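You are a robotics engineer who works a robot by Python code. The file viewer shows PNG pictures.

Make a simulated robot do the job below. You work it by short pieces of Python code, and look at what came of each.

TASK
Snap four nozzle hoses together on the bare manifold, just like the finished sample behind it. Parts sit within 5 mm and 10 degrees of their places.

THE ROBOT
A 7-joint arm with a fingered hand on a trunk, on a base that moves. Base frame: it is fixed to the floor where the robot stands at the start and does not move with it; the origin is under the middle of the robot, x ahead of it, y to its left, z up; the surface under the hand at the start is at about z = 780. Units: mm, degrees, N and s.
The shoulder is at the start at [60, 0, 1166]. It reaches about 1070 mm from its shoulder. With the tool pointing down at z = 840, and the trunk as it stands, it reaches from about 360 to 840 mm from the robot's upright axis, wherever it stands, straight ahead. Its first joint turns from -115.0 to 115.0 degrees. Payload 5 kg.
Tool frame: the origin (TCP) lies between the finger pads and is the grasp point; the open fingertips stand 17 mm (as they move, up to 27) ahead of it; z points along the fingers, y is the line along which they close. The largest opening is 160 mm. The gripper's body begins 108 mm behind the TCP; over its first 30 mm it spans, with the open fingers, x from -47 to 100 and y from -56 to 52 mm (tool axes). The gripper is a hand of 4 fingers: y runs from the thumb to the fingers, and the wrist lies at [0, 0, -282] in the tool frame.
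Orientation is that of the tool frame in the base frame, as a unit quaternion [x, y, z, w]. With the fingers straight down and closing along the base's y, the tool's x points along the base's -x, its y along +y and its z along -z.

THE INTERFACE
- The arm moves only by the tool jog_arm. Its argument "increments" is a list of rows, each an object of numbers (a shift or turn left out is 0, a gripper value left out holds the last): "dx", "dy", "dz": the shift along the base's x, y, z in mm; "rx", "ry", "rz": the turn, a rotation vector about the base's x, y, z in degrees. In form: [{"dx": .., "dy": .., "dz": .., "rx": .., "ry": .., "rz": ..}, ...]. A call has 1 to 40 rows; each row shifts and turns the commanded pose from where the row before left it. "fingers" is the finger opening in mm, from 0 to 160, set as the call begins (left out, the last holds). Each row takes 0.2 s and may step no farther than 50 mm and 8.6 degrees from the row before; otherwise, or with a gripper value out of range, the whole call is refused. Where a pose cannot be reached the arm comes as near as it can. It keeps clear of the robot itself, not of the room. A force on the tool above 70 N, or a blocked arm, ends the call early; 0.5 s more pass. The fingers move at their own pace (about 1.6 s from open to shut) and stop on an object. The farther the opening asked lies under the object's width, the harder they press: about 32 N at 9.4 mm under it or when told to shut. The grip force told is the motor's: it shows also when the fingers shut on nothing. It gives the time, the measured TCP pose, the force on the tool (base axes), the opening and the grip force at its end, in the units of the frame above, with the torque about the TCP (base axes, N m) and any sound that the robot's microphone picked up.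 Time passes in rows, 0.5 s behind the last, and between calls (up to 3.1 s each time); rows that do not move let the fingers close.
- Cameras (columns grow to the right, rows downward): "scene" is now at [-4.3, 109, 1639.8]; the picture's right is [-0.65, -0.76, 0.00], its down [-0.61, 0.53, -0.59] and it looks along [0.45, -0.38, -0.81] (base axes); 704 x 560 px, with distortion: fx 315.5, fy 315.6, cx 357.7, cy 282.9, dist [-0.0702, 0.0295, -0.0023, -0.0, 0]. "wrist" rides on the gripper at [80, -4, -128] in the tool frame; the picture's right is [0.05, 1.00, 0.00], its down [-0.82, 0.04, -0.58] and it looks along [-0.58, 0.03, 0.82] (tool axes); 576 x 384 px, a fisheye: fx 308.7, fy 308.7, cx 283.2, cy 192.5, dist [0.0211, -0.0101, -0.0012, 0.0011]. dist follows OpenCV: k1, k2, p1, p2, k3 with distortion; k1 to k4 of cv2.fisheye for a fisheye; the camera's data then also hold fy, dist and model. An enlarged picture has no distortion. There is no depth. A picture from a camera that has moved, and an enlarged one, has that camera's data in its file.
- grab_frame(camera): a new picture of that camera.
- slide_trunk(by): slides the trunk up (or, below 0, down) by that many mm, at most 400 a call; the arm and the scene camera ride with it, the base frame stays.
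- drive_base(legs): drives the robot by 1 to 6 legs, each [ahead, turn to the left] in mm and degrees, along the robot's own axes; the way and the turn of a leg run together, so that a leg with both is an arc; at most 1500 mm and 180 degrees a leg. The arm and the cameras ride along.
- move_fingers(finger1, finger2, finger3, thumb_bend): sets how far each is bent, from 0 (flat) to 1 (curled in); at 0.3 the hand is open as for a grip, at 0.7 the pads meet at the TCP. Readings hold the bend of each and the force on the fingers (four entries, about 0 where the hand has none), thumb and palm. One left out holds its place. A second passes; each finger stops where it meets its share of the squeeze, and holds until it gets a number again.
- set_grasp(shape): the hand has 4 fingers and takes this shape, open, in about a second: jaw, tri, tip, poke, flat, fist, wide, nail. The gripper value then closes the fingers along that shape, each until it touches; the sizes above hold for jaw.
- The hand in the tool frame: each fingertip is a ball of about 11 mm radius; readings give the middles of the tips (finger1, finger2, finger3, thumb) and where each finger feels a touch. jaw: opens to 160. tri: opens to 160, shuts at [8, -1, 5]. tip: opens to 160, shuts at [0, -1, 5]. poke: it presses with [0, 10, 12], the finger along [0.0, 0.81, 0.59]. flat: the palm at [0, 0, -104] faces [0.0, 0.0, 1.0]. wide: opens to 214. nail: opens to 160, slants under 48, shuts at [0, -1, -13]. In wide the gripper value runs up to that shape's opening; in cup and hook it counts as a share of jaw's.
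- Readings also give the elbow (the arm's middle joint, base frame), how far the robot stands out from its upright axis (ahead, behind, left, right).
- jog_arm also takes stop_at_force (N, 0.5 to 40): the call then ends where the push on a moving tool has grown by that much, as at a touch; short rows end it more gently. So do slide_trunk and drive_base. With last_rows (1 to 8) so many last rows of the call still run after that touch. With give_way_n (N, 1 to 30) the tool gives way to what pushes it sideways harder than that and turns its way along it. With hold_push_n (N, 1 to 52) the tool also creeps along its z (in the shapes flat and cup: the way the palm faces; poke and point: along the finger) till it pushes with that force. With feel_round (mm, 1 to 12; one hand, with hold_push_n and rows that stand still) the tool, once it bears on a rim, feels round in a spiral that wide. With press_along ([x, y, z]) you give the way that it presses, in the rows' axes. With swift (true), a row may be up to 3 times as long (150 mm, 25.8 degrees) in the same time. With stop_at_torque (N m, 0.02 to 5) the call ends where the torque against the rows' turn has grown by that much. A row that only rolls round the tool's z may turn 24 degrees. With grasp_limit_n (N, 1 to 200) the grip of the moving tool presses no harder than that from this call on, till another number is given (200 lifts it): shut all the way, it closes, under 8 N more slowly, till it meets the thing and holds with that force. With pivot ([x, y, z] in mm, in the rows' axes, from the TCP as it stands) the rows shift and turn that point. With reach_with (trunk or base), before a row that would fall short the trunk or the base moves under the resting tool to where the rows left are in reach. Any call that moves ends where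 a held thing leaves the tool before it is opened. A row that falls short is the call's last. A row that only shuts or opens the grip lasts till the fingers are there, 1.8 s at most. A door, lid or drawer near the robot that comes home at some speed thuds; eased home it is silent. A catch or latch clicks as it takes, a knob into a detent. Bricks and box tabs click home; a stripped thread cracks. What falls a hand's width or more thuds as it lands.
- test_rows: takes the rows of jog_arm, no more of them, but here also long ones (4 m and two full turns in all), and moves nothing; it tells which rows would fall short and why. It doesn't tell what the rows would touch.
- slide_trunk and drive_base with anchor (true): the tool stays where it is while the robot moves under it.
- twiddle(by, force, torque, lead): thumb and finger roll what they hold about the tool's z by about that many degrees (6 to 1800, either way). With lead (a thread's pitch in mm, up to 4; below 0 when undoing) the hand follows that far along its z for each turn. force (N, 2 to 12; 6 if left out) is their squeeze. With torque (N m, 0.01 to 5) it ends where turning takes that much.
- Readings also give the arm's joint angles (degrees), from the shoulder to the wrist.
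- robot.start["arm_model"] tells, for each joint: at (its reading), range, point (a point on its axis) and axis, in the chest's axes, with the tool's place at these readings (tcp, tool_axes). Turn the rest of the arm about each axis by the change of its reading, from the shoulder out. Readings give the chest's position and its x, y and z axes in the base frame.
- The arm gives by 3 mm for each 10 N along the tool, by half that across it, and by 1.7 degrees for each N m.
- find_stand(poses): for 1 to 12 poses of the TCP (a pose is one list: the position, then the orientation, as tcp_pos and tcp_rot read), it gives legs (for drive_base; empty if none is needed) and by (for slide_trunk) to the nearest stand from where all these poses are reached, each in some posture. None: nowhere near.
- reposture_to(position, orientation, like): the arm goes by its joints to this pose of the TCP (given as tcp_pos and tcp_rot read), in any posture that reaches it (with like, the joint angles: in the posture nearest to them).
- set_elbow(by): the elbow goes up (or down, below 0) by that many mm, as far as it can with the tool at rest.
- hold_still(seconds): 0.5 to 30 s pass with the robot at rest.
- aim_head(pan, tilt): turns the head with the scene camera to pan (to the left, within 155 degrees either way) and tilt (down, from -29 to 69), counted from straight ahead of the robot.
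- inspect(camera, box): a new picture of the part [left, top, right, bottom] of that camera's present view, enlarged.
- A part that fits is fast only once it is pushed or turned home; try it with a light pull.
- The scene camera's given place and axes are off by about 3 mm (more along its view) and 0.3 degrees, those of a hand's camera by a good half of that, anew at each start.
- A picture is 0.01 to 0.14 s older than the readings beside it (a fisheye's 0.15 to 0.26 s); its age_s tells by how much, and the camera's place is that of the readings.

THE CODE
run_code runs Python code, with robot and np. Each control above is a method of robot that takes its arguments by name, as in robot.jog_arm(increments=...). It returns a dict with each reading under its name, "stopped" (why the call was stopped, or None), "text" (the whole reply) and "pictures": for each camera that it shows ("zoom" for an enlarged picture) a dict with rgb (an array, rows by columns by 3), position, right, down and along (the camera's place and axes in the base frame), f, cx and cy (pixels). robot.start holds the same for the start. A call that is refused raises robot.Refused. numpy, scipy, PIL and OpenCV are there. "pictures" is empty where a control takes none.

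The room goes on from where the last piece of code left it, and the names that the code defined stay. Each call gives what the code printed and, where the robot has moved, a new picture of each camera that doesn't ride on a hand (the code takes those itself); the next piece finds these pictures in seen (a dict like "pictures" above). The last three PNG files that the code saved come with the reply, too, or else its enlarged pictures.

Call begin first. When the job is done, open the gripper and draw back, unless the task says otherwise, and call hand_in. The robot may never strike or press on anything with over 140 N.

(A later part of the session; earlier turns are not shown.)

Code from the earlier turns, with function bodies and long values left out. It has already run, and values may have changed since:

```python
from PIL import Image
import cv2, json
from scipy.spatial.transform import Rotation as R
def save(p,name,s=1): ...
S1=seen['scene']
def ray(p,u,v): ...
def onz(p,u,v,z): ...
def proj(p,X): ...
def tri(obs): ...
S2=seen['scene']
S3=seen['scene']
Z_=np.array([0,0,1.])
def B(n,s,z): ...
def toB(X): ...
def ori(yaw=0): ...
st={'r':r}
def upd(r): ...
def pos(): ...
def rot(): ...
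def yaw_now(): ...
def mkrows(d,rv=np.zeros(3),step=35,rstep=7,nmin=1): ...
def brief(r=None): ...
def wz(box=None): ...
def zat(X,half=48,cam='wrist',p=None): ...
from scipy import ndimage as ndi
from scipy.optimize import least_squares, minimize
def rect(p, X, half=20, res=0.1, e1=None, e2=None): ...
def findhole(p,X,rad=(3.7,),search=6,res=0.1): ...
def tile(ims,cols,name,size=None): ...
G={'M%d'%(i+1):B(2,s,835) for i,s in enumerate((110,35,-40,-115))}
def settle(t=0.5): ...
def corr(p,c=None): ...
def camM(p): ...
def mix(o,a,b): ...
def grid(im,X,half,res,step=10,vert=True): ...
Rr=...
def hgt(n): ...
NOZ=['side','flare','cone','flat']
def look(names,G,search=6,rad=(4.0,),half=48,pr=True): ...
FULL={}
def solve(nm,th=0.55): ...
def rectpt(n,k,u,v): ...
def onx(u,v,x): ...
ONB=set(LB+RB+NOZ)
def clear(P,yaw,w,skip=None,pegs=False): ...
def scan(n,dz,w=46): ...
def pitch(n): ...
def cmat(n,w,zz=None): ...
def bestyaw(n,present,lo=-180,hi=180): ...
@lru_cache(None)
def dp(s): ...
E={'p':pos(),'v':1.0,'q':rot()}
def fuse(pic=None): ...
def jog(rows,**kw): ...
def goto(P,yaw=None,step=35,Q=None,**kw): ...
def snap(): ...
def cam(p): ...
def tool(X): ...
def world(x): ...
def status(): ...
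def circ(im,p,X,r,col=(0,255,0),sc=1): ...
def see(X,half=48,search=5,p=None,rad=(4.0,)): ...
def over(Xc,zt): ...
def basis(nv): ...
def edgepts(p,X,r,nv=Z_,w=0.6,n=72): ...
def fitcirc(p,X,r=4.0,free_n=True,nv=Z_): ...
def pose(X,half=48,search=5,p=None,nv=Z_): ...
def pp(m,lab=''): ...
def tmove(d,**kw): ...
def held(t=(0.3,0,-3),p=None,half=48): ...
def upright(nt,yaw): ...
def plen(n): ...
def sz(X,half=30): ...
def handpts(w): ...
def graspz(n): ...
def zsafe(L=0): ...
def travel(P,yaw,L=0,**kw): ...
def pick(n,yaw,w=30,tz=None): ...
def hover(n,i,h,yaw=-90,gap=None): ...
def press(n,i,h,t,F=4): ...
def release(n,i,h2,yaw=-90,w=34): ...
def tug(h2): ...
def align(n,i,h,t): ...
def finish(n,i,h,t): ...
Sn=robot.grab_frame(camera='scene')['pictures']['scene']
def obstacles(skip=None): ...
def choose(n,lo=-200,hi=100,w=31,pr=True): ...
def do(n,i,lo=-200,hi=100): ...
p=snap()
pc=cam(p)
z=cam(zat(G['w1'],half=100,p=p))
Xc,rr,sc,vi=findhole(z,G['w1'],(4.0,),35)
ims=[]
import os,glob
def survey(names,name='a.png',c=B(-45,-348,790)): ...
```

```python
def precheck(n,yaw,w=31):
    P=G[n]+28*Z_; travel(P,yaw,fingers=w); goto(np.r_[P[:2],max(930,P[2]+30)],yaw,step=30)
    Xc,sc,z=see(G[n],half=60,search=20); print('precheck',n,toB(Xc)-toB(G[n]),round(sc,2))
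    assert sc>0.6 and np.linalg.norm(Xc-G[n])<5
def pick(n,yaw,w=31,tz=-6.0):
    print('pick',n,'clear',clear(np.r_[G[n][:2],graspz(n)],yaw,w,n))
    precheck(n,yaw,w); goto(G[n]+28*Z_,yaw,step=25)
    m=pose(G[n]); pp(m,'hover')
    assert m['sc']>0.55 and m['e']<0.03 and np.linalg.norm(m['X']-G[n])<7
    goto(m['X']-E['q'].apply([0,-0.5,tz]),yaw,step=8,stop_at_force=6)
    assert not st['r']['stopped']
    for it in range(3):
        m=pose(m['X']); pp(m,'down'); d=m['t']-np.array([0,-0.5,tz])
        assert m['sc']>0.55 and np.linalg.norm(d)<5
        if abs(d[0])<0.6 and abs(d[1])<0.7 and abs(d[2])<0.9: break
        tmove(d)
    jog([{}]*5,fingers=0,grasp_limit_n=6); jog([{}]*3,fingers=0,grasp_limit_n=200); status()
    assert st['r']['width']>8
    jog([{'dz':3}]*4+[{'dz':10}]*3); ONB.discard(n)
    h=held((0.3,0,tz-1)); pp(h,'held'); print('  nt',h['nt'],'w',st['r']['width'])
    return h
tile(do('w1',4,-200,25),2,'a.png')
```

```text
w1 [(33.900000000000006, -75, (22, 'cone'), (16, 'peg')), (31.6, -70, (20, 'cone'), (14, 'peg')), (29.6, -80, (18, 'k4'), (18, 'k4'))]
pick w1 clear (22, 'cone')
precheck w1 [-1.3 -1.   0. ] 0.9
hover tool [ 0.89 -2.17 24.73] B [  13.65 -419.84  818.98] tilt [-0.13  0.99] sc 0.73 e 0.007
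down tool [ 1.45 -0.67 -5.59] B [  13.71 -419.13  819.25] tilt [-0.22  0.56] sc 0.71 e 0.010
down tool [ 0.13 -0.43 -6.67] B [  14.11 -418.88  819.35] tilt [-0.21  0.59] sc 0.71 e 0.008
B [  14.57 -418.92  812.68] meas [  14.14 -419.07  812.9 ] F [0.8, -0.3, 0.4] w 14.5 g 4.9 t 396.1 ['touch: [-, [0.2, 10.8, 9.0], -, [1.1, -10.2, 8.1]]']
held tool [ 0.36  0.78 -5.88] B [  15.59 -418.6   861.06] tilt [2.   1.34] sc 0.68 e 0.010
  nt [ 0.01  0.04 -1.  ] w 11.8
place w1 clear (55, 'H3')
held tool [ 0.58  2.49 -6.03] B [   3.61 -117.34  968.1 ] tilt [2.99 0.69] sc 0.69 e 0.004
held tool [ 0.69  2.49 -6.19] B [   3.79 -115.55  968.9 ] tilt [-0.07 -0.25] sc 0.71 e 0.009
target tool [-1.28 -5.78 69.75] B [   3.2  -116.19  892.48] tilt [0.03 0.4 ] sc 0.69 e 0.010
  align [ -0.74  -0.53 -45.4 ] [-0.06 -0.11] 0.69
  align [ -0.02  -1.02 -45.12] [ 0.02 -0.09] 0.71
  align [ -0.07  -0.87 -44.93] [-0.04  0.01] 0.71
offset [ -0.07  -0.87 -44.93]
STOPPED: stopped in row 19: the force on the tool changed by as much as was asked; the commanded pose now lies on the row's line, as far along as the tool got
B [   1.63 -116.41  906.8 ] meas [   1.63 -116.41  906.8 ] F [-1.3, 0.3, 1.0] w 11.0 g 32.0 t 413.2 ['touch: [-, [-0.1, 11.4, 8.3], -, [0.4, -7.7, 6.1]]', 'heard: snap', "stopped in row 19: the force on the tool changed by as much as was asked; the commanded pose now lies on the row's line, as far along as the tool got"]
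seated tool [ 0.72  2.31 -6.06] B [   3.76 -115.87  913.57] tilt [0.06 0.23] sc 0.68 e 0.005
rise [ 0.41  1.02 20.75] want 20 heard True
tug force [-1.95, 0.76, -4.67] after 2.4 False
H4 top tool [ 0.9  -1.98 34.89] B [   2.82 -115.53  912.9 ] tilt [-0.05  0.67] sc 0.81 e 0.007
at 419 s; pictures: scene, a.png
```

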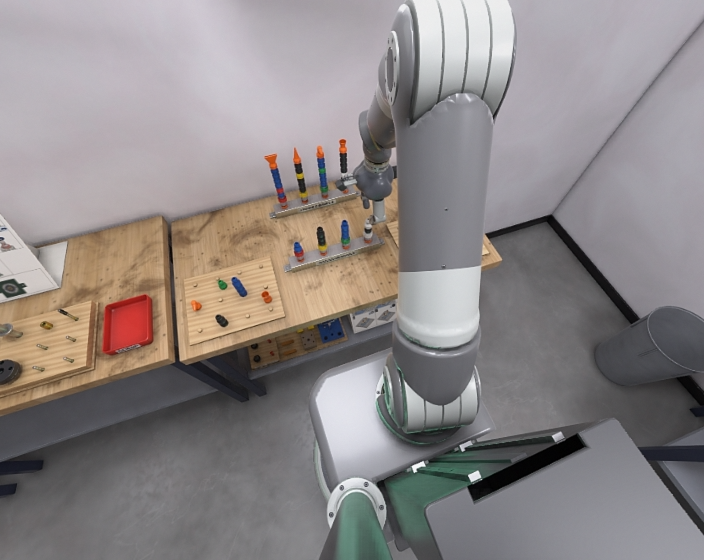

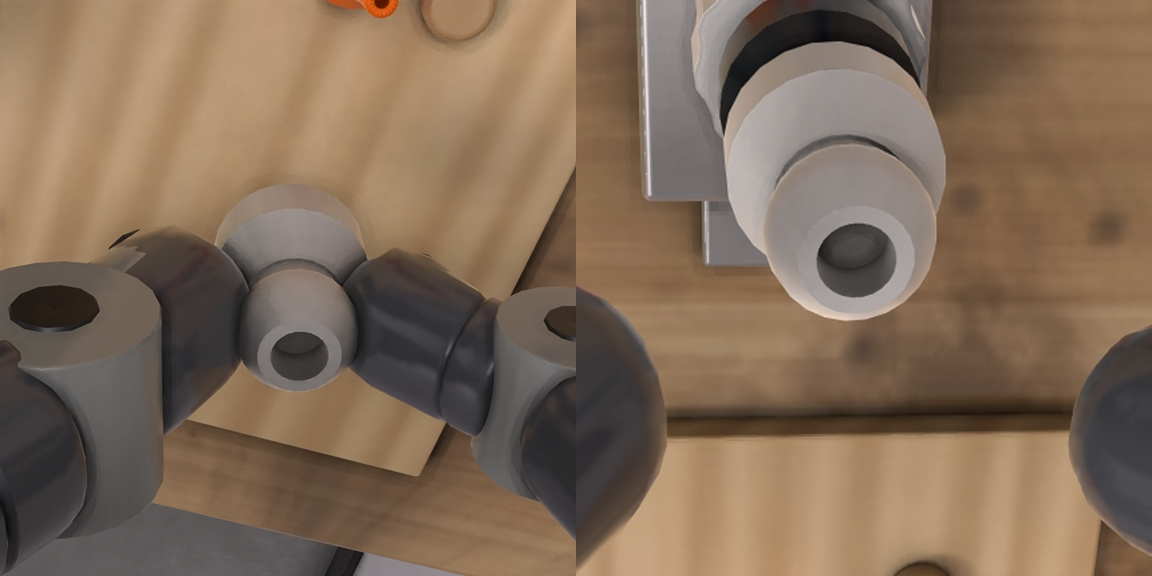

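```python
tile(do('g1',3),2,'a.png')
```

```text
g1 [(43.800000000000004, -110, (42, 'k2'), (9, 'peg')), (43.7, -105, (40, 'b4'), (9, 'peg')), (43.7, -115, (42, 'side'), (9, 'peg'))]
pick g1 clear (42, 'k2')
precheck g1 [-1.5 -1.6  0. ] 0.86
hover tool [-0.52 -2.22 26.33] B [ -3.4  362.7  819.33] tilt [0.13 0.78] sc 0.78 e 0.009
down tool [ 1.05  0.45 -4.36] B [ -2.32 363.04 818.69] tilt [0.21 0.31] sc 0.75 e 0.004
down tool [-0.73 -0.59 -6.27] B [ -2.6  362.41 819.32] tilt [0.12 0.42] sc 0.76 e 0.009
down tool [-0.74 -0.59 -6.25] B [ -2.79 362.   819.65] tilt [0.13 0.35] sc 0.76 e 0.008
B [ -2.33 361.85 813.65] meas [ -2.29 363.32 813.3 ] F [0.3, -0.1, 1.1] w 11.5 g 32.0 t 432.8 ['touch: [-, [-0.1, 9.6, 5.8], -, [0.3, -8.0, 3.7]]']
held tool [-0.43  1.26 -6.18] B [ -0.95 360.01 861.24] tilt [ 5.21 -1.21] sc 0.67 e 0.009
  nt [ 0.01  0.09 -1.  ] w 11.5
place g1 clear (54, 'H2')
held tool [-0.35  1.24 -6.21] B [   3.75  -41.41 1009.03] tilt [0.17 0.14] sc 0.71 e 0.008
target tool [-1.24 -6.77 69.12] B [  2.55 -41.56 933.27] tilt [-0.    0.47] sc 0.75 e 0.010
  align [ -0.32  -0.62 -43.9 ] [0.14 0.28] 0.77
offset [ -0.32  -0.62 -43.9 ]
STOPPED: stopped in row 16: the force on the tool changed by as much as was asked; the commanded pose now lies on the row's line, as far along as the tool got
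B [  2.07 -40.31 945.7 ] meas [  2.07 -40.31 945.7 ] F [-2.5, -1.9, 1.0] w 10.8 g 32.1 t 446.7 ['touch: [-, [0.0, 8.6, 3.4], -, [-0.5, -8.2, 4.2]]', 'heard: snap', "stopped in row 16: the force on the tool changed by as much as was asked; the commanded pose now lies on the row's line, as far along as the tool got"]
seated tool [-0.26  0.97 -6.34] B [  2.   -40.85 952.75] tilt [-1.14  1.29] sc 0.76 e 0.008
rise [-0.41  1.14 19.16] want 20 heard True
tug force [-2.68, -1.7, -5.51] after 4 False
H3 top tool [-2.98 -2.95 32.42] B [  2.67 -41.71 953.89] tilt [-0.1   0.37] sc 0.78 e 0.009
at 454 s; pictures: scene, a.png
```

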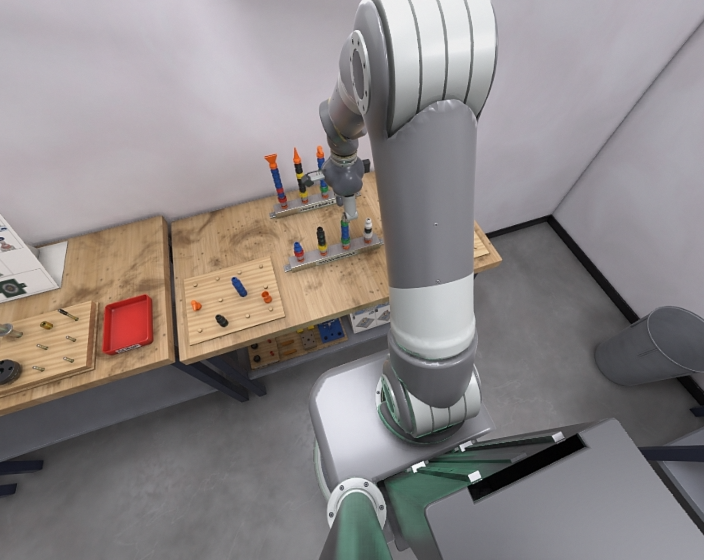

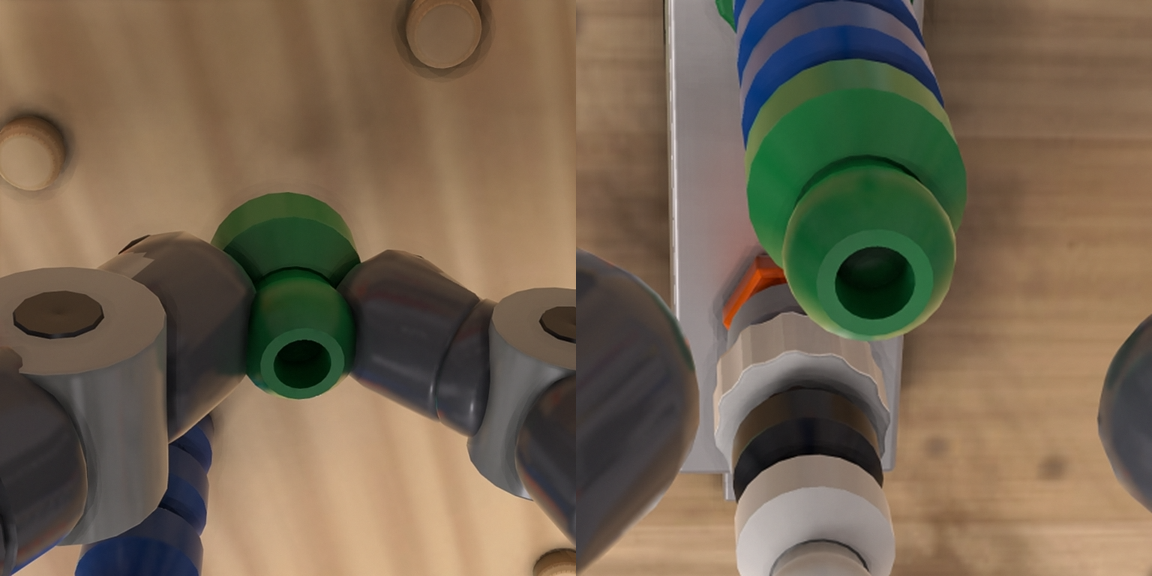

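```python
tile(do('k4',4,-200,20),2,'a.png')
```

```text
k4 [(43.199999999999996, -175, (49, 'cone'), (49, 'cone')), (43.1, -165, (46, 'cone'), (46, 'cone')), (43.1, -170, (47, 'cone'), (47, 'cone'))]
pick k4 clear (49, 'cone')
precheck k4 [-3.7 -0.9  0. ] 0.9
hover tool [-2.76 -1.22 27.06] B [ -47.29 -382.21  878.9 ] tilt [0.27 0.02] sc 0.77 e 0.007
down tool [ 0.67  1.76 -7.77] B [ -46.5  -383.61  879.48] tilt [0.26 0.06] sc 0.83 e 0.007
down tool [ 0.41 -0.68 -5.78] B [ -46.25 -382.77  879.19] tilt [ 0.21 -0.02] sc 0.81 e 0.008
B [ -46.58 -383.48  873.4 ] meas [ -45.87 -382.19  873.2 ] F [0.0, 0.1, -0.1] w 10.9 g 31.6 t 466.9 ['touch: [-, [0.1, 8.9, 4.8], -, [0.8, -7.7, 3.5]]']
held tool [ 0.61  1.51 -7.65] B [ -46.38 -384.52  923.21] tilt [ 0.5  -3.62] sc 0.82 e 0.008
  nt [ 0.01  0.06 -1.  ] w 10.9
place k4 clear (60, 'H3')
held tool [ 0.71  1.44 -7.71] B [   3.46 -116.84 1064.37] tilt [-0.23 -0.13] sc 0.76 e 0.005
target tool [ -0.35  -7.96 144.88] B [   3.8 -116.3  911.5] tilt [-0.16  1.08] sc 0.74 e 0.008
  align [ -0.46  -0.74 -60.82] [-0.12 -0.11] 0.74
offset [ -0.46  -0.74 -60.82]
STOPPED: stopped in row 16: the force on the tool changed by as much as was asked; the commanded pose now lies on the row's line, as far along as the tool got
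B [   2.66 -116.89  985.1 ] meas [   2.66 -116.89  985.1 ] F [-1.0, 0.2, -0.1] w 11.0 g 32.1 t 481.9 ['touch: [-, [-0.3, 9.5, 5.2], -, [1.8, -7.1, 3.4]]', 'heard: snap', "stopped in row 16: the force on the tool changed by as much as was asked; the commanded pose now lies on the row's line, as far along as the tool got"]
seated tool [ 0.83  1.39 -7.88] B [   3.72 -116.47  993.24] tilt [ 0.2  -0.04] sc 0.77 e 0.004
rise [ 0.83  0.4  80.92] want 80 heard True
tug force [-0.42, 0.32, -7.46] after 2.4 False
H4 top tool [ 1.46 -1.96 33.77] B [   2.91 -115.66  992.36] tilt [0.01 0.36] sc 0.72 e 0.006
at 488 s; pictures: scene, a.png
```

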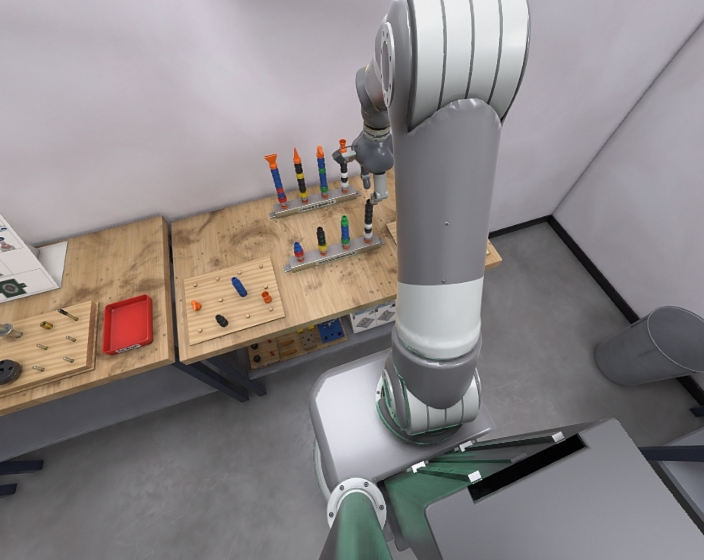

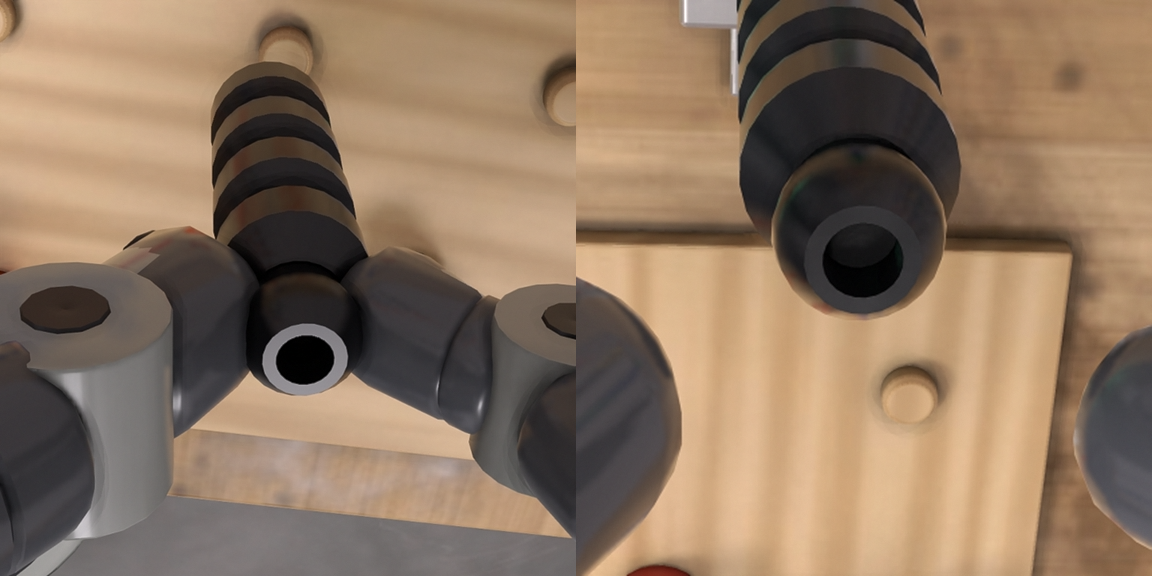

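```python
_hp2=handpts
def handpts(w):
    P,Rd=_hp2(w); ex=[(0,0,z) for z in (-165,-200,-240,-280)]+[(x,y,-125) for x in (-28,0,28) for y in (-35,0,35)]
    return np.vstack([P,ex]),np.r_[Rd,[62]*4+[23]*9]
tile(do('y1',2,-200,20),2,'a.png')
```

```text
y1 [(44.099999999999994, -125, (48, 'flat'), (11, 'peg')), (44.0, -120, (46, 'cone'), (13, 'peg')), (43.6, -130, (44, 'flat'), (9, 'peg'))]
pick y1 clear (48, 'flat')
precheck y1 [-2.5 -1.6  0. ] 0.91
hover tool [-1.09 -0.5  23.44] B [-106.14 -424.2   820.21] tilt [0.07 0.21] sc 0.78 e 0.009
down tool [ 0.46  0.24 -5.03] B [-105.31 -424.34  819.71] tilt [0.23 0.38] sc 0.76 e 0.004
down tool [ 0.28 -0.92 -5.48] B [-105.24 -423.76  819.31] tilt [0.13 0.27] sc 0.75 e 0.010
B [-104.67 -424.53  813.83] meas [-103.24 -423.69  814.1 ] F [0.4, -0.2, 0.1] w 11.7 g 31.7 t 500.0 ['touch: [-, [-0.4, 10.0, 5.7], -, [1.5, -7.4, 4.3]]']
held tool [ 0.19  1.76 -6.69] B [-102.78 -424.81  862.06] tilt [ 3.51 -2.96] sc 0.71 e 0.005
  nt [-0.01  0.08 -1.  ] w 11.7
place y1 clear (52, 'H3')
held tool [ 0.09  1.88 -6.77] B [   3.82   32.74 1009.04] tilt [0.2  0.09] sc 0.74 e 0.008
target tool [ 1.67 -5.8  69.38] B [  2.2   33.4  932.51] tilt [-0.2   0.48] sc 0.75 e 0.010
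  align [ -0.11   0.3  -45.15] [0.23 0.25] 0.78
offset [ -0.11   0.3  -45.15]
STOPPED: stopped in row 17: the force on the tool changed by as much as was asked; the commanded pose now lies on the row's line, as far along as the tool got
B [  0.64  35.48 946.2 ] meas [  0.64  35.48 946.2 ] F [1.0, -3.1, 0.2] w 12.2 g 32.2 t 515.7 ['touch: [-, [-1.9, 10.3, 9.1], -, [1.8, -6.6, 4.3]]', 'heard: snap', "stopped in row 17: the force on the tool changed by as much as was asked; the commanded pose now lies on the row's line, as far along as the tool got"]
seated tool [-0.2   2.05 -6.48] B [  2.35  34.61 953.02] tilt [0.13 0.69] sc 0.73 e 0.009
rise [ 0.25  0.27 19.75] want 20 heard True
tug force [1.8, -2.04, -6.2] after 2.4 False
H2 top tool [ 1.5  -0.07 34.73] B [  2.6   35.15 952.47] tilt [0.01 0.46] sc 0.76 e 0.007
at 522 s; pictures: scene, a.png
```

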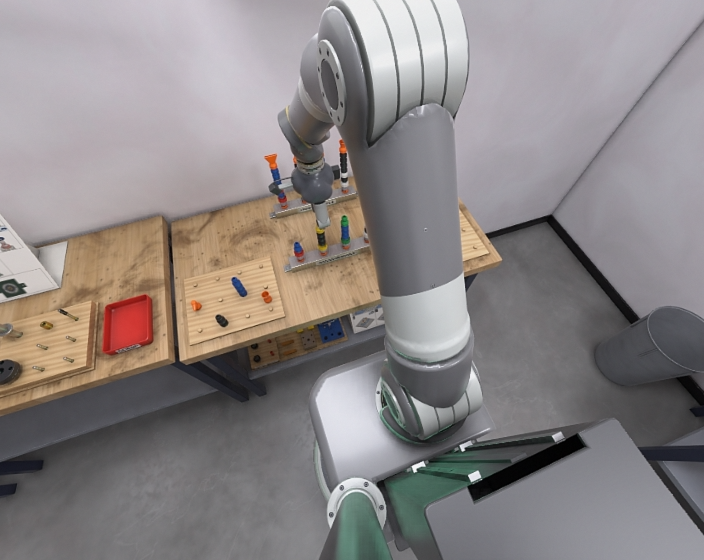

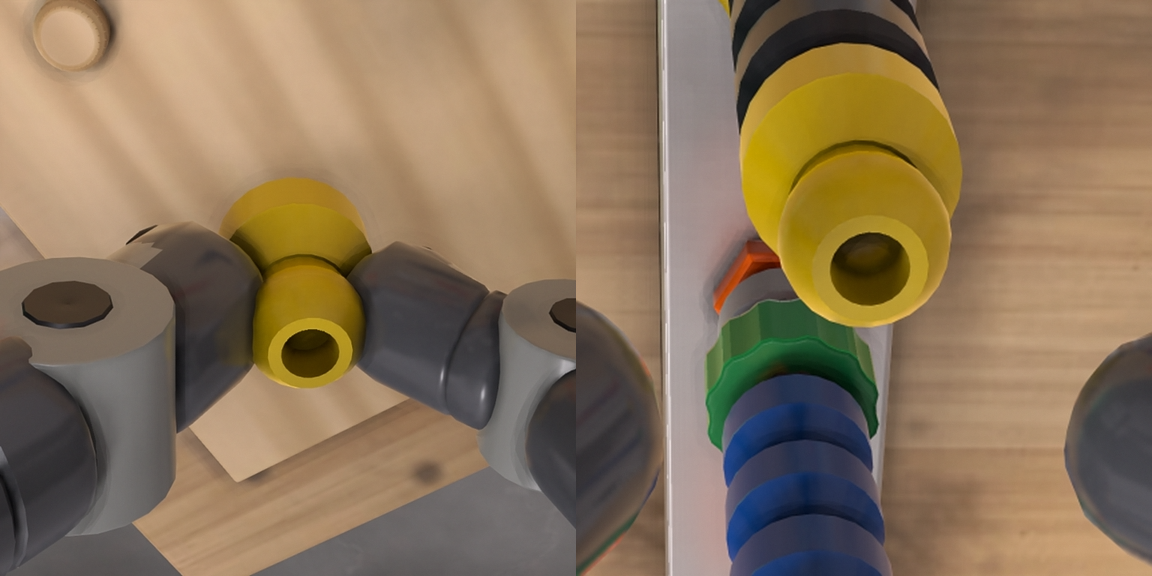

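```python
tile(do('b2',3,-200,20),2,'a.png')
```

```text
b2 [(33.1, -145, (22, 'r1'), (22, 'r1')), (33.0, -150, (22, 'cone'), (22, 'cone')), (31.3, -55, (20, 'cone'), (20, 'cone'))]
pick b2 clear (22, 'r1')
precheck b2 [-1.5 -0.9  0. ] 0.92
hover tool [-1.7   1.42 27.01] B [  33.48 -313.06  838.89] tilt [0.05 0.05] sc 0.81 e 0.009
down tool [ 0.57 -0.35 -5.25] B [  33.53 -312.45  838.4 ] tilt [0.21 0.14] sc 0.84 e 0.010
B [  33.27 -313.07  833.15] meas [  33.88 -312.68  833.2 ] F [0.1, -0.3, -0.1] w 12.1 g 31.8 t 533.5 ['touch: [-, [1.1, 9.5, 4.2], -, [1.5, -7.6, 1.2]]']
held tool [ 0.71  0.54 -6.87] B [  33.22 -313.55  882.48] tilt [ 1.88 -1.99] sc 0.79 e 0.004
  nt [ 0.01  0.05 -1.  ] w 12.1
place b2 clear (51, 'H4')
held tool [ 0.93  0.59 -7.2 ] B [   3.58  -42.39 1054.21] tilt [ 0.31 -0.57] sc 0.73 e 0.004
target tool [ 0.4  -4.88 93.99] B [  2.53 -41.32 952.89] tilt [0.09 0.56] sc 0.75 e 0.008
  align [ -0.07  -0.88 -51.37] [ 0.28 -0.45] 0.74
offset [ -0.07  -0.88 -51.37]
STOPPED: stopped in row 17: the force on the tool changed by as much as was asked; the commanded pose now lies on the row's line, as far along as the tool got
B [  2.9  -42.17 985.  ] meas [  2.9  -42.17 985.  ] F [-0.6, 1.2, 0.9] w 12.6 g 31.8 t 548.2 ['touch: [-, [-0.4, 8.7, 4.3], -, [1.6, -7.7, 1.7]]', 'heard: snap', "stopped in row 17: the force on the tool changed by as much as was asked; the commanded pose now lies on the row's line, as far along as the tool got"]
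seated tool [ 1.14  0.42 -7.41] B [  3.25 -42.06 993.25] tilt [ 0.37 -0.17] sc 0.74 e 0.010
rise [ 0.66 -0.26 41.2 ] want 40 heard True
tug force [-0.61, 1.22, -5.38] after 2.4 False
H3 top tool [ 3.06 -2.9  32.85] B [  2.49 -40.12 992.74] tilt [0.02 0.77] sc 0.73 e 0.008
at 554 s; pictures: scene, a.png
```

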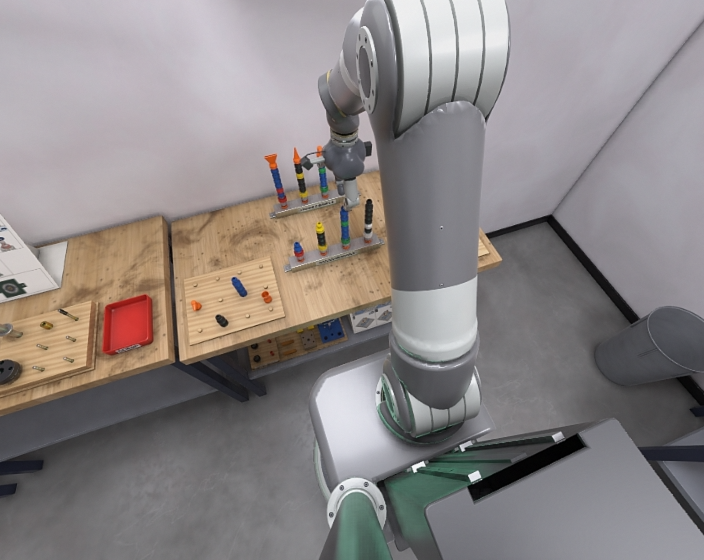

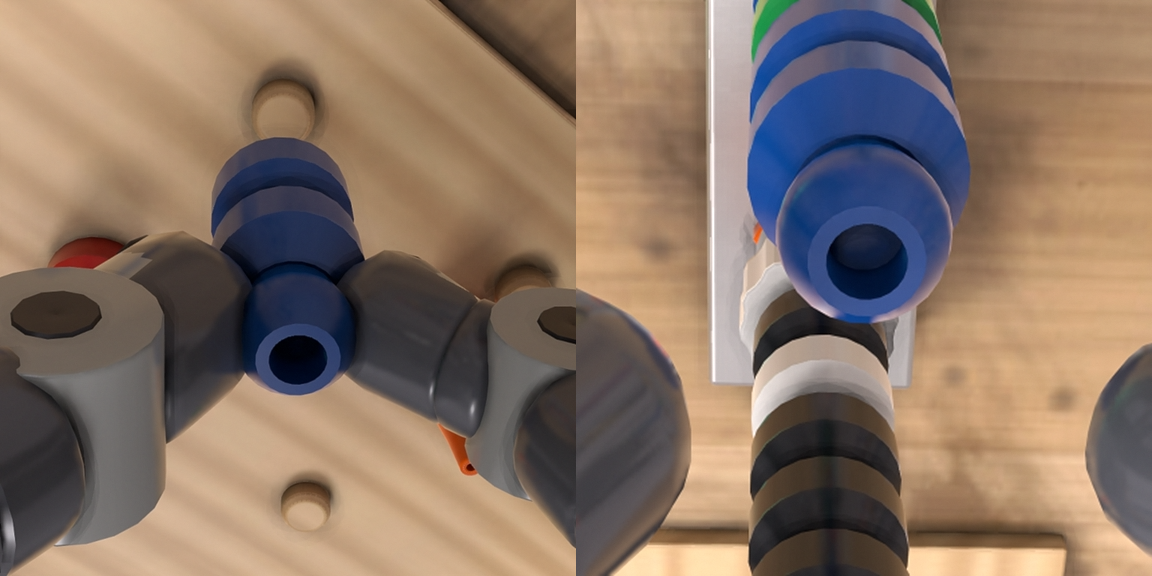

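```python
tile(do('r1',1,-200,20),2,'a.png')
```

```text
r1 [(37.0, -55, (37, 'flat'), (2, 'peg')), (36.900000000000006, -50, (37, 'man'), (2, 'peg')), (36.8, -60, (34, 'flat'), (2, 'peg'))]
pick r1 clear (37, 'flat')
precheck r1 [ 0.8 -2.4  0. ] 0.92
hover tool [-2.99 -1.84 26.23] B [ -24.32 -306.    818.64] tilt [-0.13  0.17] sc 0.81 e 0.006
down tool [ 2.12 -0.67 -6.1 ] B [ -24.9  -304.23  819.23] tilt [-0.25  0.21] sc 0.81 e 0.008
down tool [-1.23 -0.03 -6.06] B [ -23.88 -304.93  819.38] tilt [-0.34  0.27] sc 0.77 e 0.008
down tool [ 0.28 -0.94 -6.42] B [ -24.57 -304.9   819.61] tilt [-0.24  0.18] sc 0.79 e 0.009
B [ -23.64 -304.57  813.2 ] meas [ -23.74 -304.56  813.7 ] F [1.4, 0.7, 0.2] w 12.8 g 32.6 t 568.0 ['touch: [-, [1.1, 4.2, 5.9], -, [0.9, -13.3, 3.4]]']
held tool [ 0.84 -4.16 -7.24] B [ -27.88 -306.52  862.18] tilt [3.04 4.12] sc 0.70 e 0.009
  nt [ 0.03  0.08 -1.  ] w 12.8
place r1 clear (51, 'H2')
held tool [ 0.68 -4.03 -7.11] B [  1.68 108.66 967.8 ] tilt [ 0.18 -0.27] sc 0.72 e 0.005
target tool [-1.23 -9.42 67.67] B [  2.86 108.88 892.8 ] tilt [-0.28  0.89] sc 0.77 e 0.008
  align [ -1.23   0.03 -43.79] [ 0.3  -0.59] 0.77
  align [  0.66   1.08 -43.71] [ 0.3  -0.32] 0.77
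  align [  0.74  -0.53 -43.73] [ 0.33 -0.41] 0.77
  align [ -0.2    0.06 -43.63] [ 0.37 -0.3 ] 0.78
offset [ -0.2    0.06 -43.63]
STOPPED: stopped in row 17: the force on the tool changed by as much as was asked; the commanded pose now lies on the row's line, as far along as the tool got
B [  6.77 107.62 905.8 ] meas [  6.77 107.62 905.8 ] F [-2.3, 2.1, 0.7] w 12.7 g 32.1 t 586.3 ['touch: [-, [1.2, 3.6, 6.6], -, [0.2, -12.6, 2.9]]', 'heard: snap', "stopped in row 17: the force on the tool changed by as much as was asked; the commanded pose now lies on the row's line, as far along as the tool got"]
seated tool [ 0.82 -4.13 -7.12] B [  2.17 108.26 912.83] tilt [0.26 0.02] sc 0.73 e 0.007
rise [-0.36 -1.03 19.89] want 20 heard True
tug force [-2.19, 1.87, -6.34] after 2.4 False
H1 top tool [ 0.03 -8.53 33.41] B [  2.15 108.76 912.48] tilt [-0.11  0.42] sc 0.77 e 0.009
at 592 s; pictures: scene, a.png
```

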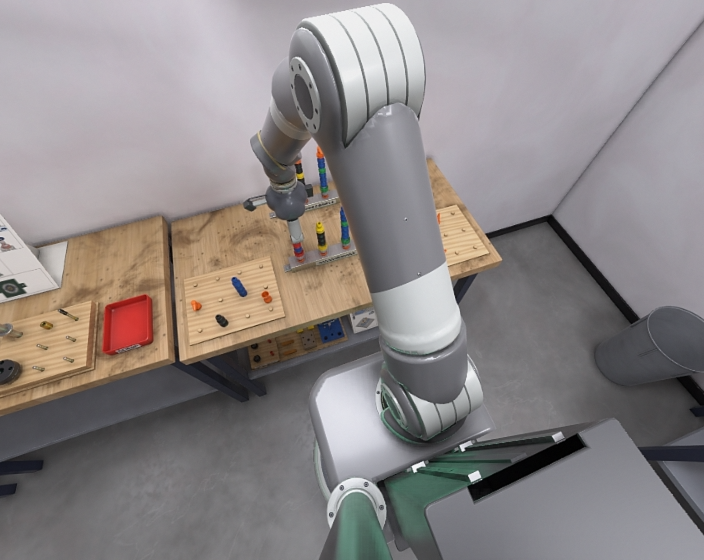

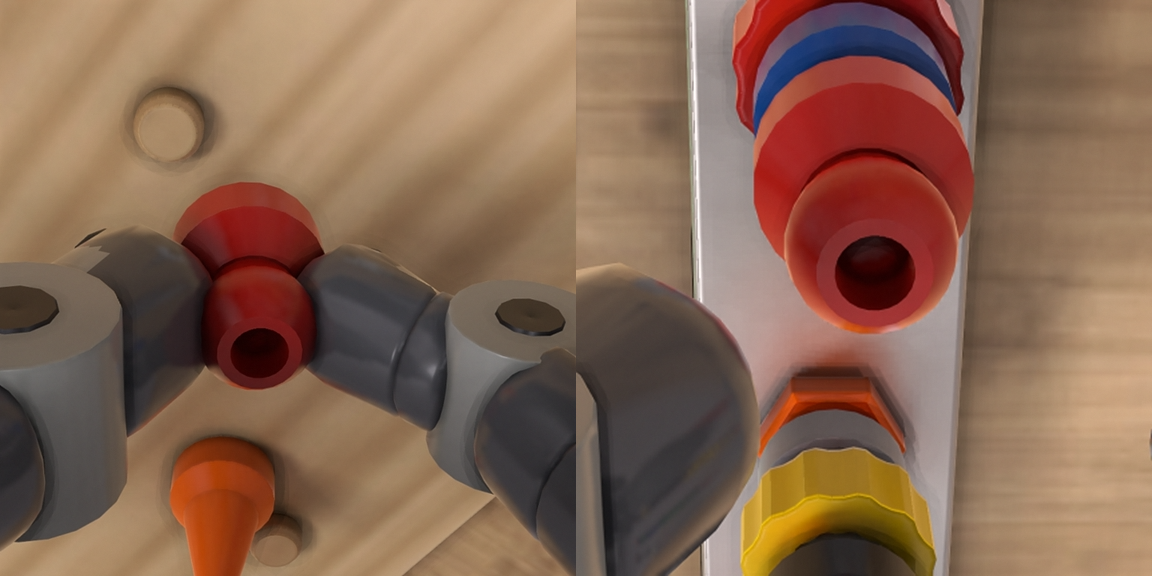

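```python
release.__defaults__=(-90,42)
tile(do('b4',1),2,'a.png')
```

```text
b4 [(46.3, -100, (65, 'flare'), (64, 'peg')), (46.199999999999996, -95, (63, 'flare'), (63, 'flare')), (46.1, -90, (61, 'flare'), (61, 'flare'))]
pick b4 clear (65, 'flare')
precheck b4 [-0.8 -1.9  0. ] 0.85
hover tool [-2.63 -0.03 28.11] B [-48.35 305.93 878.3 ] tilt [-0.09  0.3 ] sc 0.73 e 0.006
down tool [ 2.05 -3.16 -3.85] B [-49.21 306.2  879.29] tilt [0.02 0.18] sc 0.73 e 0.005
down tool [ 0.45 -0.35 -5.86] B [-49.04 306.8  879.25] tilt [-0.15  0.28] sc 0.74 e 0.009
B [-48.76 306.31 873.39] meas [-48.84 306.7  872.5 ] F [0.9, 0.2, -0.2] w 14.4 g 32.3 t 604.5 ['touch: [-, [0.5, 8.3, 3.7], -, [0.0, -7.7, 1.1]]']
held tool [ 0.65  0.37 -8.07] B [-49.07 308.17 924.17] tilt [3.47 0.3 ] sc 0.75 e 0.008
  nt [ 0.02  0.06 -1.  ] w 14.5
place b4 clear (57, 'H2')
held tool [ 0.74  0.37 -8.24] B [   3.57  104.42 1057.12] tilt [ 0.53 -0.2 ] sc 0.73 e 0.005
target tool [  1.98  -8.78 137.28] B [  2.53 108.51 911.37] tilt [-0.23  1.24] sc 0.72 e 0.005
  align [  0.23  -0.57 -55.86] [ 0.58 -0.05] 0.74
offset [  0.23  -0.57 -55.86]
STOPPED: stopped in row 16: the force on the tool changed by as much as was asked; the commanded pose now lies on the row's line, as far along as the tool got
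B [  4.17 109.19 985.3 ] meas [  4.17 109.19 985.3 ] F [-0.6, 1.4, 1.4] w 14.0 g 32.3 t 619.7 ['touch: [-, [-0.3, 8.2, 5.0], -, [0.1, -7.6, 2.3]]', 'heard: snap', "stopped in row 16: the force on the tool changed by as much as was asked; the commanded pose now lies on the row's line, as far along as the tool got"]
seated tool [ 0.73 -0.06 -8.15] B [  3.31 107.65 993.1 ] tilt [ 0.48 -0.06] sc 0.72 e 0.009
rise [ 0.73 -0.81 82.45] want 80 heard True
tug force [-1.67, 0.23, -4.4] after 2.4 False
H1 top tool [ 1.33 -3.84 31.83] B [  2.28 109.07 992.69] tilt [0.1  0.59] sc 0.74 e 0.008
at 625 s; pictures: scene, a.png
```

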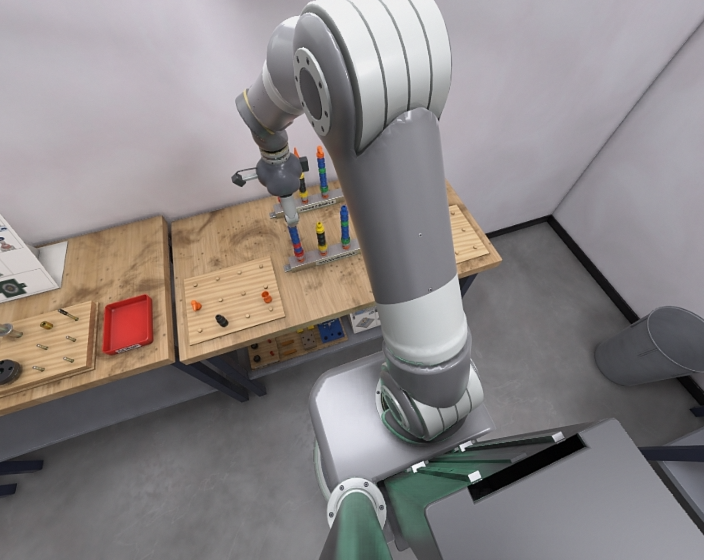

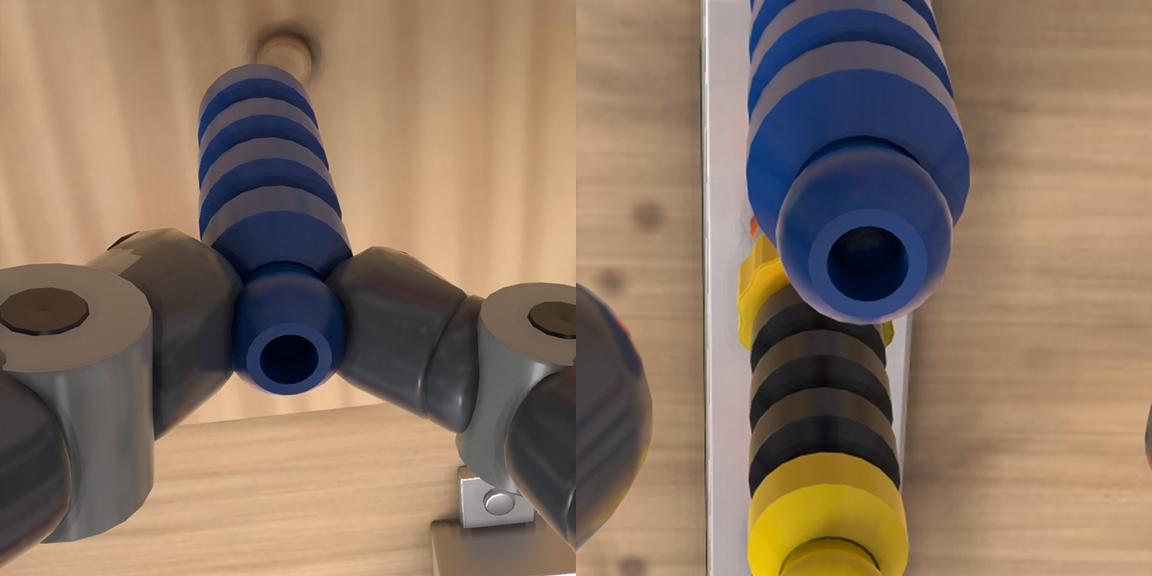

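```python
tile(do('k2',2),2,'a.png')
```

```text
k2 [(45.0, -115, (55, 'flare'), (22, 'peg')), (44.800000000000004, -110, (52, 'side'), (22, 'peg')), (44.1, -105, (44, 'side'), (23, 'peg'))]
pick k2 clear (55, 'flare')
precheck k2 [-2.2 -1.4  0. ] 0.61
hover tool [ 0.5  -0.7  25.67] B [-128.71  375.91  839.3 ] tilt [0.02 0.35] sc 0.75 e 0.008
down tool [-0.65 -0.91 -6.22] B [-128.61  375.82  839.7 ] tilt [0.06 0.35] sc 0.76 e 0.009
down tool [-0.03 -1.02 -5.27] B [-129.16  375.88  839.11] tilt [0.12 0.22] sc 0.75 e 0.010
B [-128.25  375.48  833.84] meas [-127.81  375.54  834.6 ] F [-0.6, -0.3, -0.1] w 11.6 g 32.0 t 637.4 ['touch: [-, [-1.1, 7.9, 5.6], -, [1.3, -8.1, 2.0]]']
held tool [ 0.05  0.57 -7.18] B [-127.94  375.44  883.85] tilt [ 3.48 -1.38] sc 0.73 e 0.009
  nt [-0.    0.06 -1.  ] w 11.6
place k2 clear (53, 'H1')
held tool [ 0.17  0.68 -7.37] B [   2.84   33.73 1053.48] tilt [ 0.35 -0.02] sc 0.79 e 0.009
target tool [-0.44 -5.62 93.6 ] B [  2.46  33.12 952.31] tilt [-0.31  0.88] sc 0.75 e 0.007
  align [ -0.31  -0.73 -49.87] [ 0.32 -0.13] 0.77
offset [ -0.31  -0.73 -49.87]
STOPPED: stopped in row 20: the force on the tool changed by as much as was asked; the commanded pose now lies on the row's line, as far along as the tool got
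B [  3.    34.06 986.1 ] meas [  3.    34.06 986.1 ] F [-0.8, -0.2, 1.3] w 11.7 g 31.8 t 652.6 ['touch: [-, [-0.7, 8.4, 4.4], -, [0.9, -8.5, 1.4]]', 'heard: snap', "stopped in row 20: the force on the tool changed by as much as was asked; the commanded pose now lies on the row's line, as far along as the tool got"]
seated tool [ 0.26  0.52 -7.7 ] B [  2.96  34.49 993.25] tilt [0.25 0.15] sc 0.77 e 0.009
rise [ 0.87  1.56 40.65] want 40 heard True
tug force [-1.28, 1.15, -7.2] after 2.4 False
H2 top tool [ 1.16 -2.22 33.52] B [  2.25  34.51 992.54] tilt [-0.13  0.4 ] sc 0.77 e 0.005
at 658 s; pictures: scene, a.png
```

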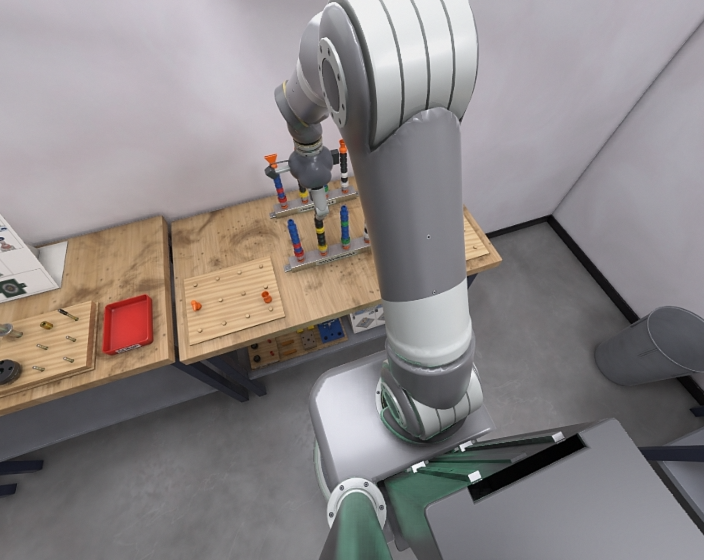

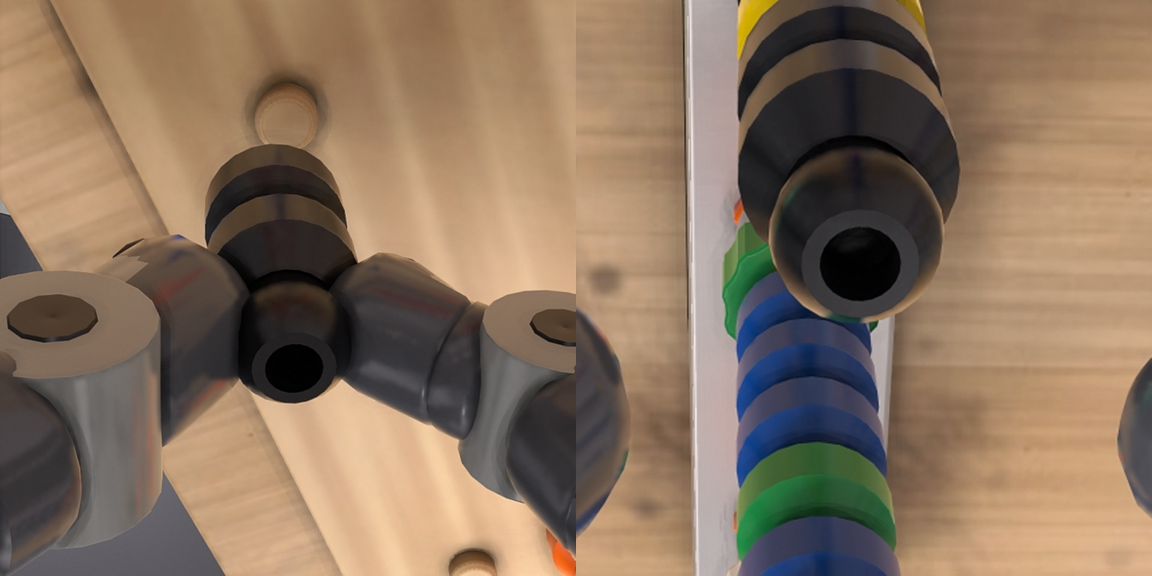

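```python
ZB=788.5
def polysdf(Pq,V):
    V=np.array(V,float); d=np.full(len(Pq),1e9); ins=np.zeros(len(Pq),bool)
    for i in range(len(V)):
        a=V[i]; b=V[(i+1)%len(V)]; e=b-a; w=Pq-a
        t=np.clip(w@e/(e@e),0,1); d=np.minimum(d,((w-t[:,None]*e)**2).sum(1))
        if a[1]!=b[1]: ins^=((a[1]>Pq[:,1])!=(b[1]>Pq[:,1]))&(Pq[:,0]<a[0]+(Pq[:,1]-a[1])*e[0]/e[1])
    return np.sqrt(d)*np.where(ins,-1,1)
def rev(r,z,prof): return polysdf(np.c_[r,z],prof+[(-a,b) for a,b in prof[::-1]])
SH={'cone':np.array([11.9,9,7.5,16,2,50.]),'flare':np.array([11.9,9,7.5,16,7,24,11.5,37.]),
    'side':np.array([11.9,9,7.5,16,5.8,33,27,27,5.8,3.]),'flat':np.array([11.9,9,7.5,16,8,19.3,5,3.5,41.])}
def sdf(n,P,k):
    x,y,z=P.T; r=np.hypot(x,y); base=[(k[0],0),(k[0],k[1]),(k[2],k[3])]
    if n=='cone': return rev(r,z,base+[(k[4],k[5])])
    if n=='flare': return rev(r,z,base+[(k[4],k[5]),(k[6],k[7])])
    if n=='side':
        return np.minimum(rev(r,z,base+[(k[2],k[5]-2),(k[4],k[5])]),rev(np.hypot(y,z-k[6]),-x,[(k[8],0),(k[8],7),(k[9],k[7])]))
    a=polysdf(np.c_[y,z],[(k[4],k[3]-1),(k[5],k[8]),(-k[5],k[8]),(-k[4],k[3]-1)]); b=polysdf(np.c_[x,z],[(k[6],k[3]-1),(k[7],k[8]),(-k[7],k[8]),(-k[6],k[3]-1)])
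    return np.minimum(rev(r,z,base),np.maximum(a,b))
RBn=R.from_euler('z',-12.5,degrees=True)
def contour(z,X,npts=160):
    im=cv2.GaussianBlur(z['rgb'],(0,0),0.8).astype(float); Rr_,Gg,Bb=im.transpose(2,0,1)
    m=((Rr_-Bb)/(Rr_+1)>0.62)&(Gg<0.60*Rr_)&(Rr_>70)
    m=ndi.binary_opening(m,iterations=2); m=ndi.binary_fill_holes(ndi.binary_closing(m,iterations=2))
    lab,k=ndi.label(m); u,v=proj(z,X)[0]
    dist,idx=ndi.distance_transform_edt(lab==0,return_indices=True); iv,iu=int(np.clip(v,0,m.shape[0]-1)),int(np.clip(u,0,m.shape[1]-1))
    m=lab==lab[idx[0][iv,iu],idx[1][iv,iu]]
    cs=max(cv2.findContours(m.astype(np.uint8),cv2.RETR_EXTERNAL,cv2.CHAIN_APPROX_NONE)[0],key=len)[:,0,:]
    dark=ndi.binary_dilation((Rr_<95)&~ndi.binary_dilation(m,iterations=2),iterations=6)
    ok=~dark[cs[:,1],cs[:,0]]&(cs>4).all(1)&(cs[:,0]<m.shape[1]-5)&(cs[:,1]<m.shape[0]-5)
    cs=cs[ok]; return cs[::max(1,len(cs)//npts)].astype(float)
def rays(z,uv):
    c=np.c_[(uv[:,0]-z['cx'])/z['f'],(uv[:,1]-z['cy'])/z['f'],np.ones(len(uv))]@camM(z).T
    return c/np.linalg.norm(c,axis=1)[:,None]
def silres(n,z,D,X,Q,k):
    o=Q.inv().apply(z['position']-X); d=Q.inv().apply(D); t0=(np.array([0,0,20])-o)@d.T
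    ts=t0[:,None]+np.arange(-36,36.1,2.0)
    s=sdf(n,(o+d[:,None,:]*ts[:,:,None]).reshape(-1,3),k).reshape(ts.shape)
    tb=ts[np.arange(len(d)),s.argmin(1)]; ts=tb[:,None]+np.arange(-2,2.01,0.1)
    return sdf(n,(o+d[:,None,:]*ts[:,:,None]).reshape(-1,3),k).reshape(ts.shape).min(1)+0.04
def draw(n,z,X,Q,k,cs=None):
    im=z['rgb'].copy(); c=proj(z,X+Q.apply([0,0,20]))[0]; rad=36*z['f']/((X-z['position'])@z['along'])
    g=np.linspace(-rad,rad,90); U,V=np.meshgrid(c[0]+g,c[1]+g)
    s=silres(n,z,rays(z,np.c_[U.ravel(),V.ravel()]),X,Q,k).reshape(U.shape)
    yy,xx=np.mgrid[:im.shape[0],:im.shape[1]]; S=ndi.map_coordinates(s,[(yy-V[0,0])/(g[1]-g[0]),(xx-U[0,0])/(g[1]-g[0])],order=1,cval=9)<0
    im[S^ndi.binary_erosion(S)]=(0,255,255)
    if cs is not None:
        for u,v in cs: cv2.circle(im,(int(u),int(v)),1,(0,0,255),-1)
    return im
VW={'side':[0,3],'flare':[0,1,2,3],'cone':[0,1,3],'flat':[2,3]}
NP={}; ims=[]
for n in NOZ:
    zs=[FULL[n,k] for k in VW[n]]; X0=np.r_[G[n][:2],ZB]; cs=[contour(z,X0+20*Z_,80) for z in zs]; Ds=[rays(z,c) for z,c in zip(zs,cs)]; k0=SH[n]; nk=len(k0)
    def rs(x):
        out=[]
        for j,(z,D) in enumerate(zip(zs,Ds)): out.append(silres(n,z,D,X0+x[nk+1+3*j:nk+4+3*j],R.from_euler('z',x[nk],degrees=True)*RBn,x[:nk])/0.15)
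        return np.r_[np.concatenate(out),(x[:nk]-k0)/0.7,x[nk]/5,x[nk+1:]/0.7]
    s=least_squares(rs,np.r_[k0,0,np.zeros(3*len(zs))],loss='soft_l1',diff_step=None,max_nfev=25)
    SH[n]=s.x[:nk]; print(n,s.x[:nk],'yaw',s.x[nk],s.x[nk+1:],np.median(abs(s.fun))*0.15)
    for j in (0,len(zs)-1):
        im=draw(n,zs[j],X0+s.x[nk+1+3*j:nk+4+3*j],R.from_euler('z',s.x[nk],degrees=True)*RBn,SH[n],cs[j]); u,v=proj(zs[j],X0+20*Z_)[0].astype(int)
        u=np.clip(u,150,426); v=np.clip(v,150,426); ims.append(im[v-150:v+150,u-150:u+150])
tile(ims,4,'a.png')
```

```text
side [11.96  9.07  7.64 15.94  5.48 32.79 26.99 26.35  6.11  2.86] yaw 1.3842069498054537 [ 1.17  0.31 -0.1   0.27  0.22  0.25] 0.06917275049604067
flare [11.71 10.12  7.3  15.85  7.65 23.85 11.39 36.29] yaw 0.018658217243250647 [ 0.94 -1.31 -2.08  0.95  0.09  0.55  0.27 -0.69 -0.56 -0.03 -1.07 -0.78] 0.06911306940798596
cone [11.81  9.18  7.5  15.97  1.73 50.05] yaw 0.003246201656289285 [-0.25  0.11  0.31  0.5   0.07  0.77  1.06 -0.5  -0.03] 0.08844238270918733
flat [11.87  9.3   7.5  16.31  6.98 19.62  3.76  3.66 41.06] yaw 0.45181718622633665 [-0.17  0.42 -1.49  0.5   0.    0.75] 0.04590177629823908
at 658 s; pictures: a.png
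```

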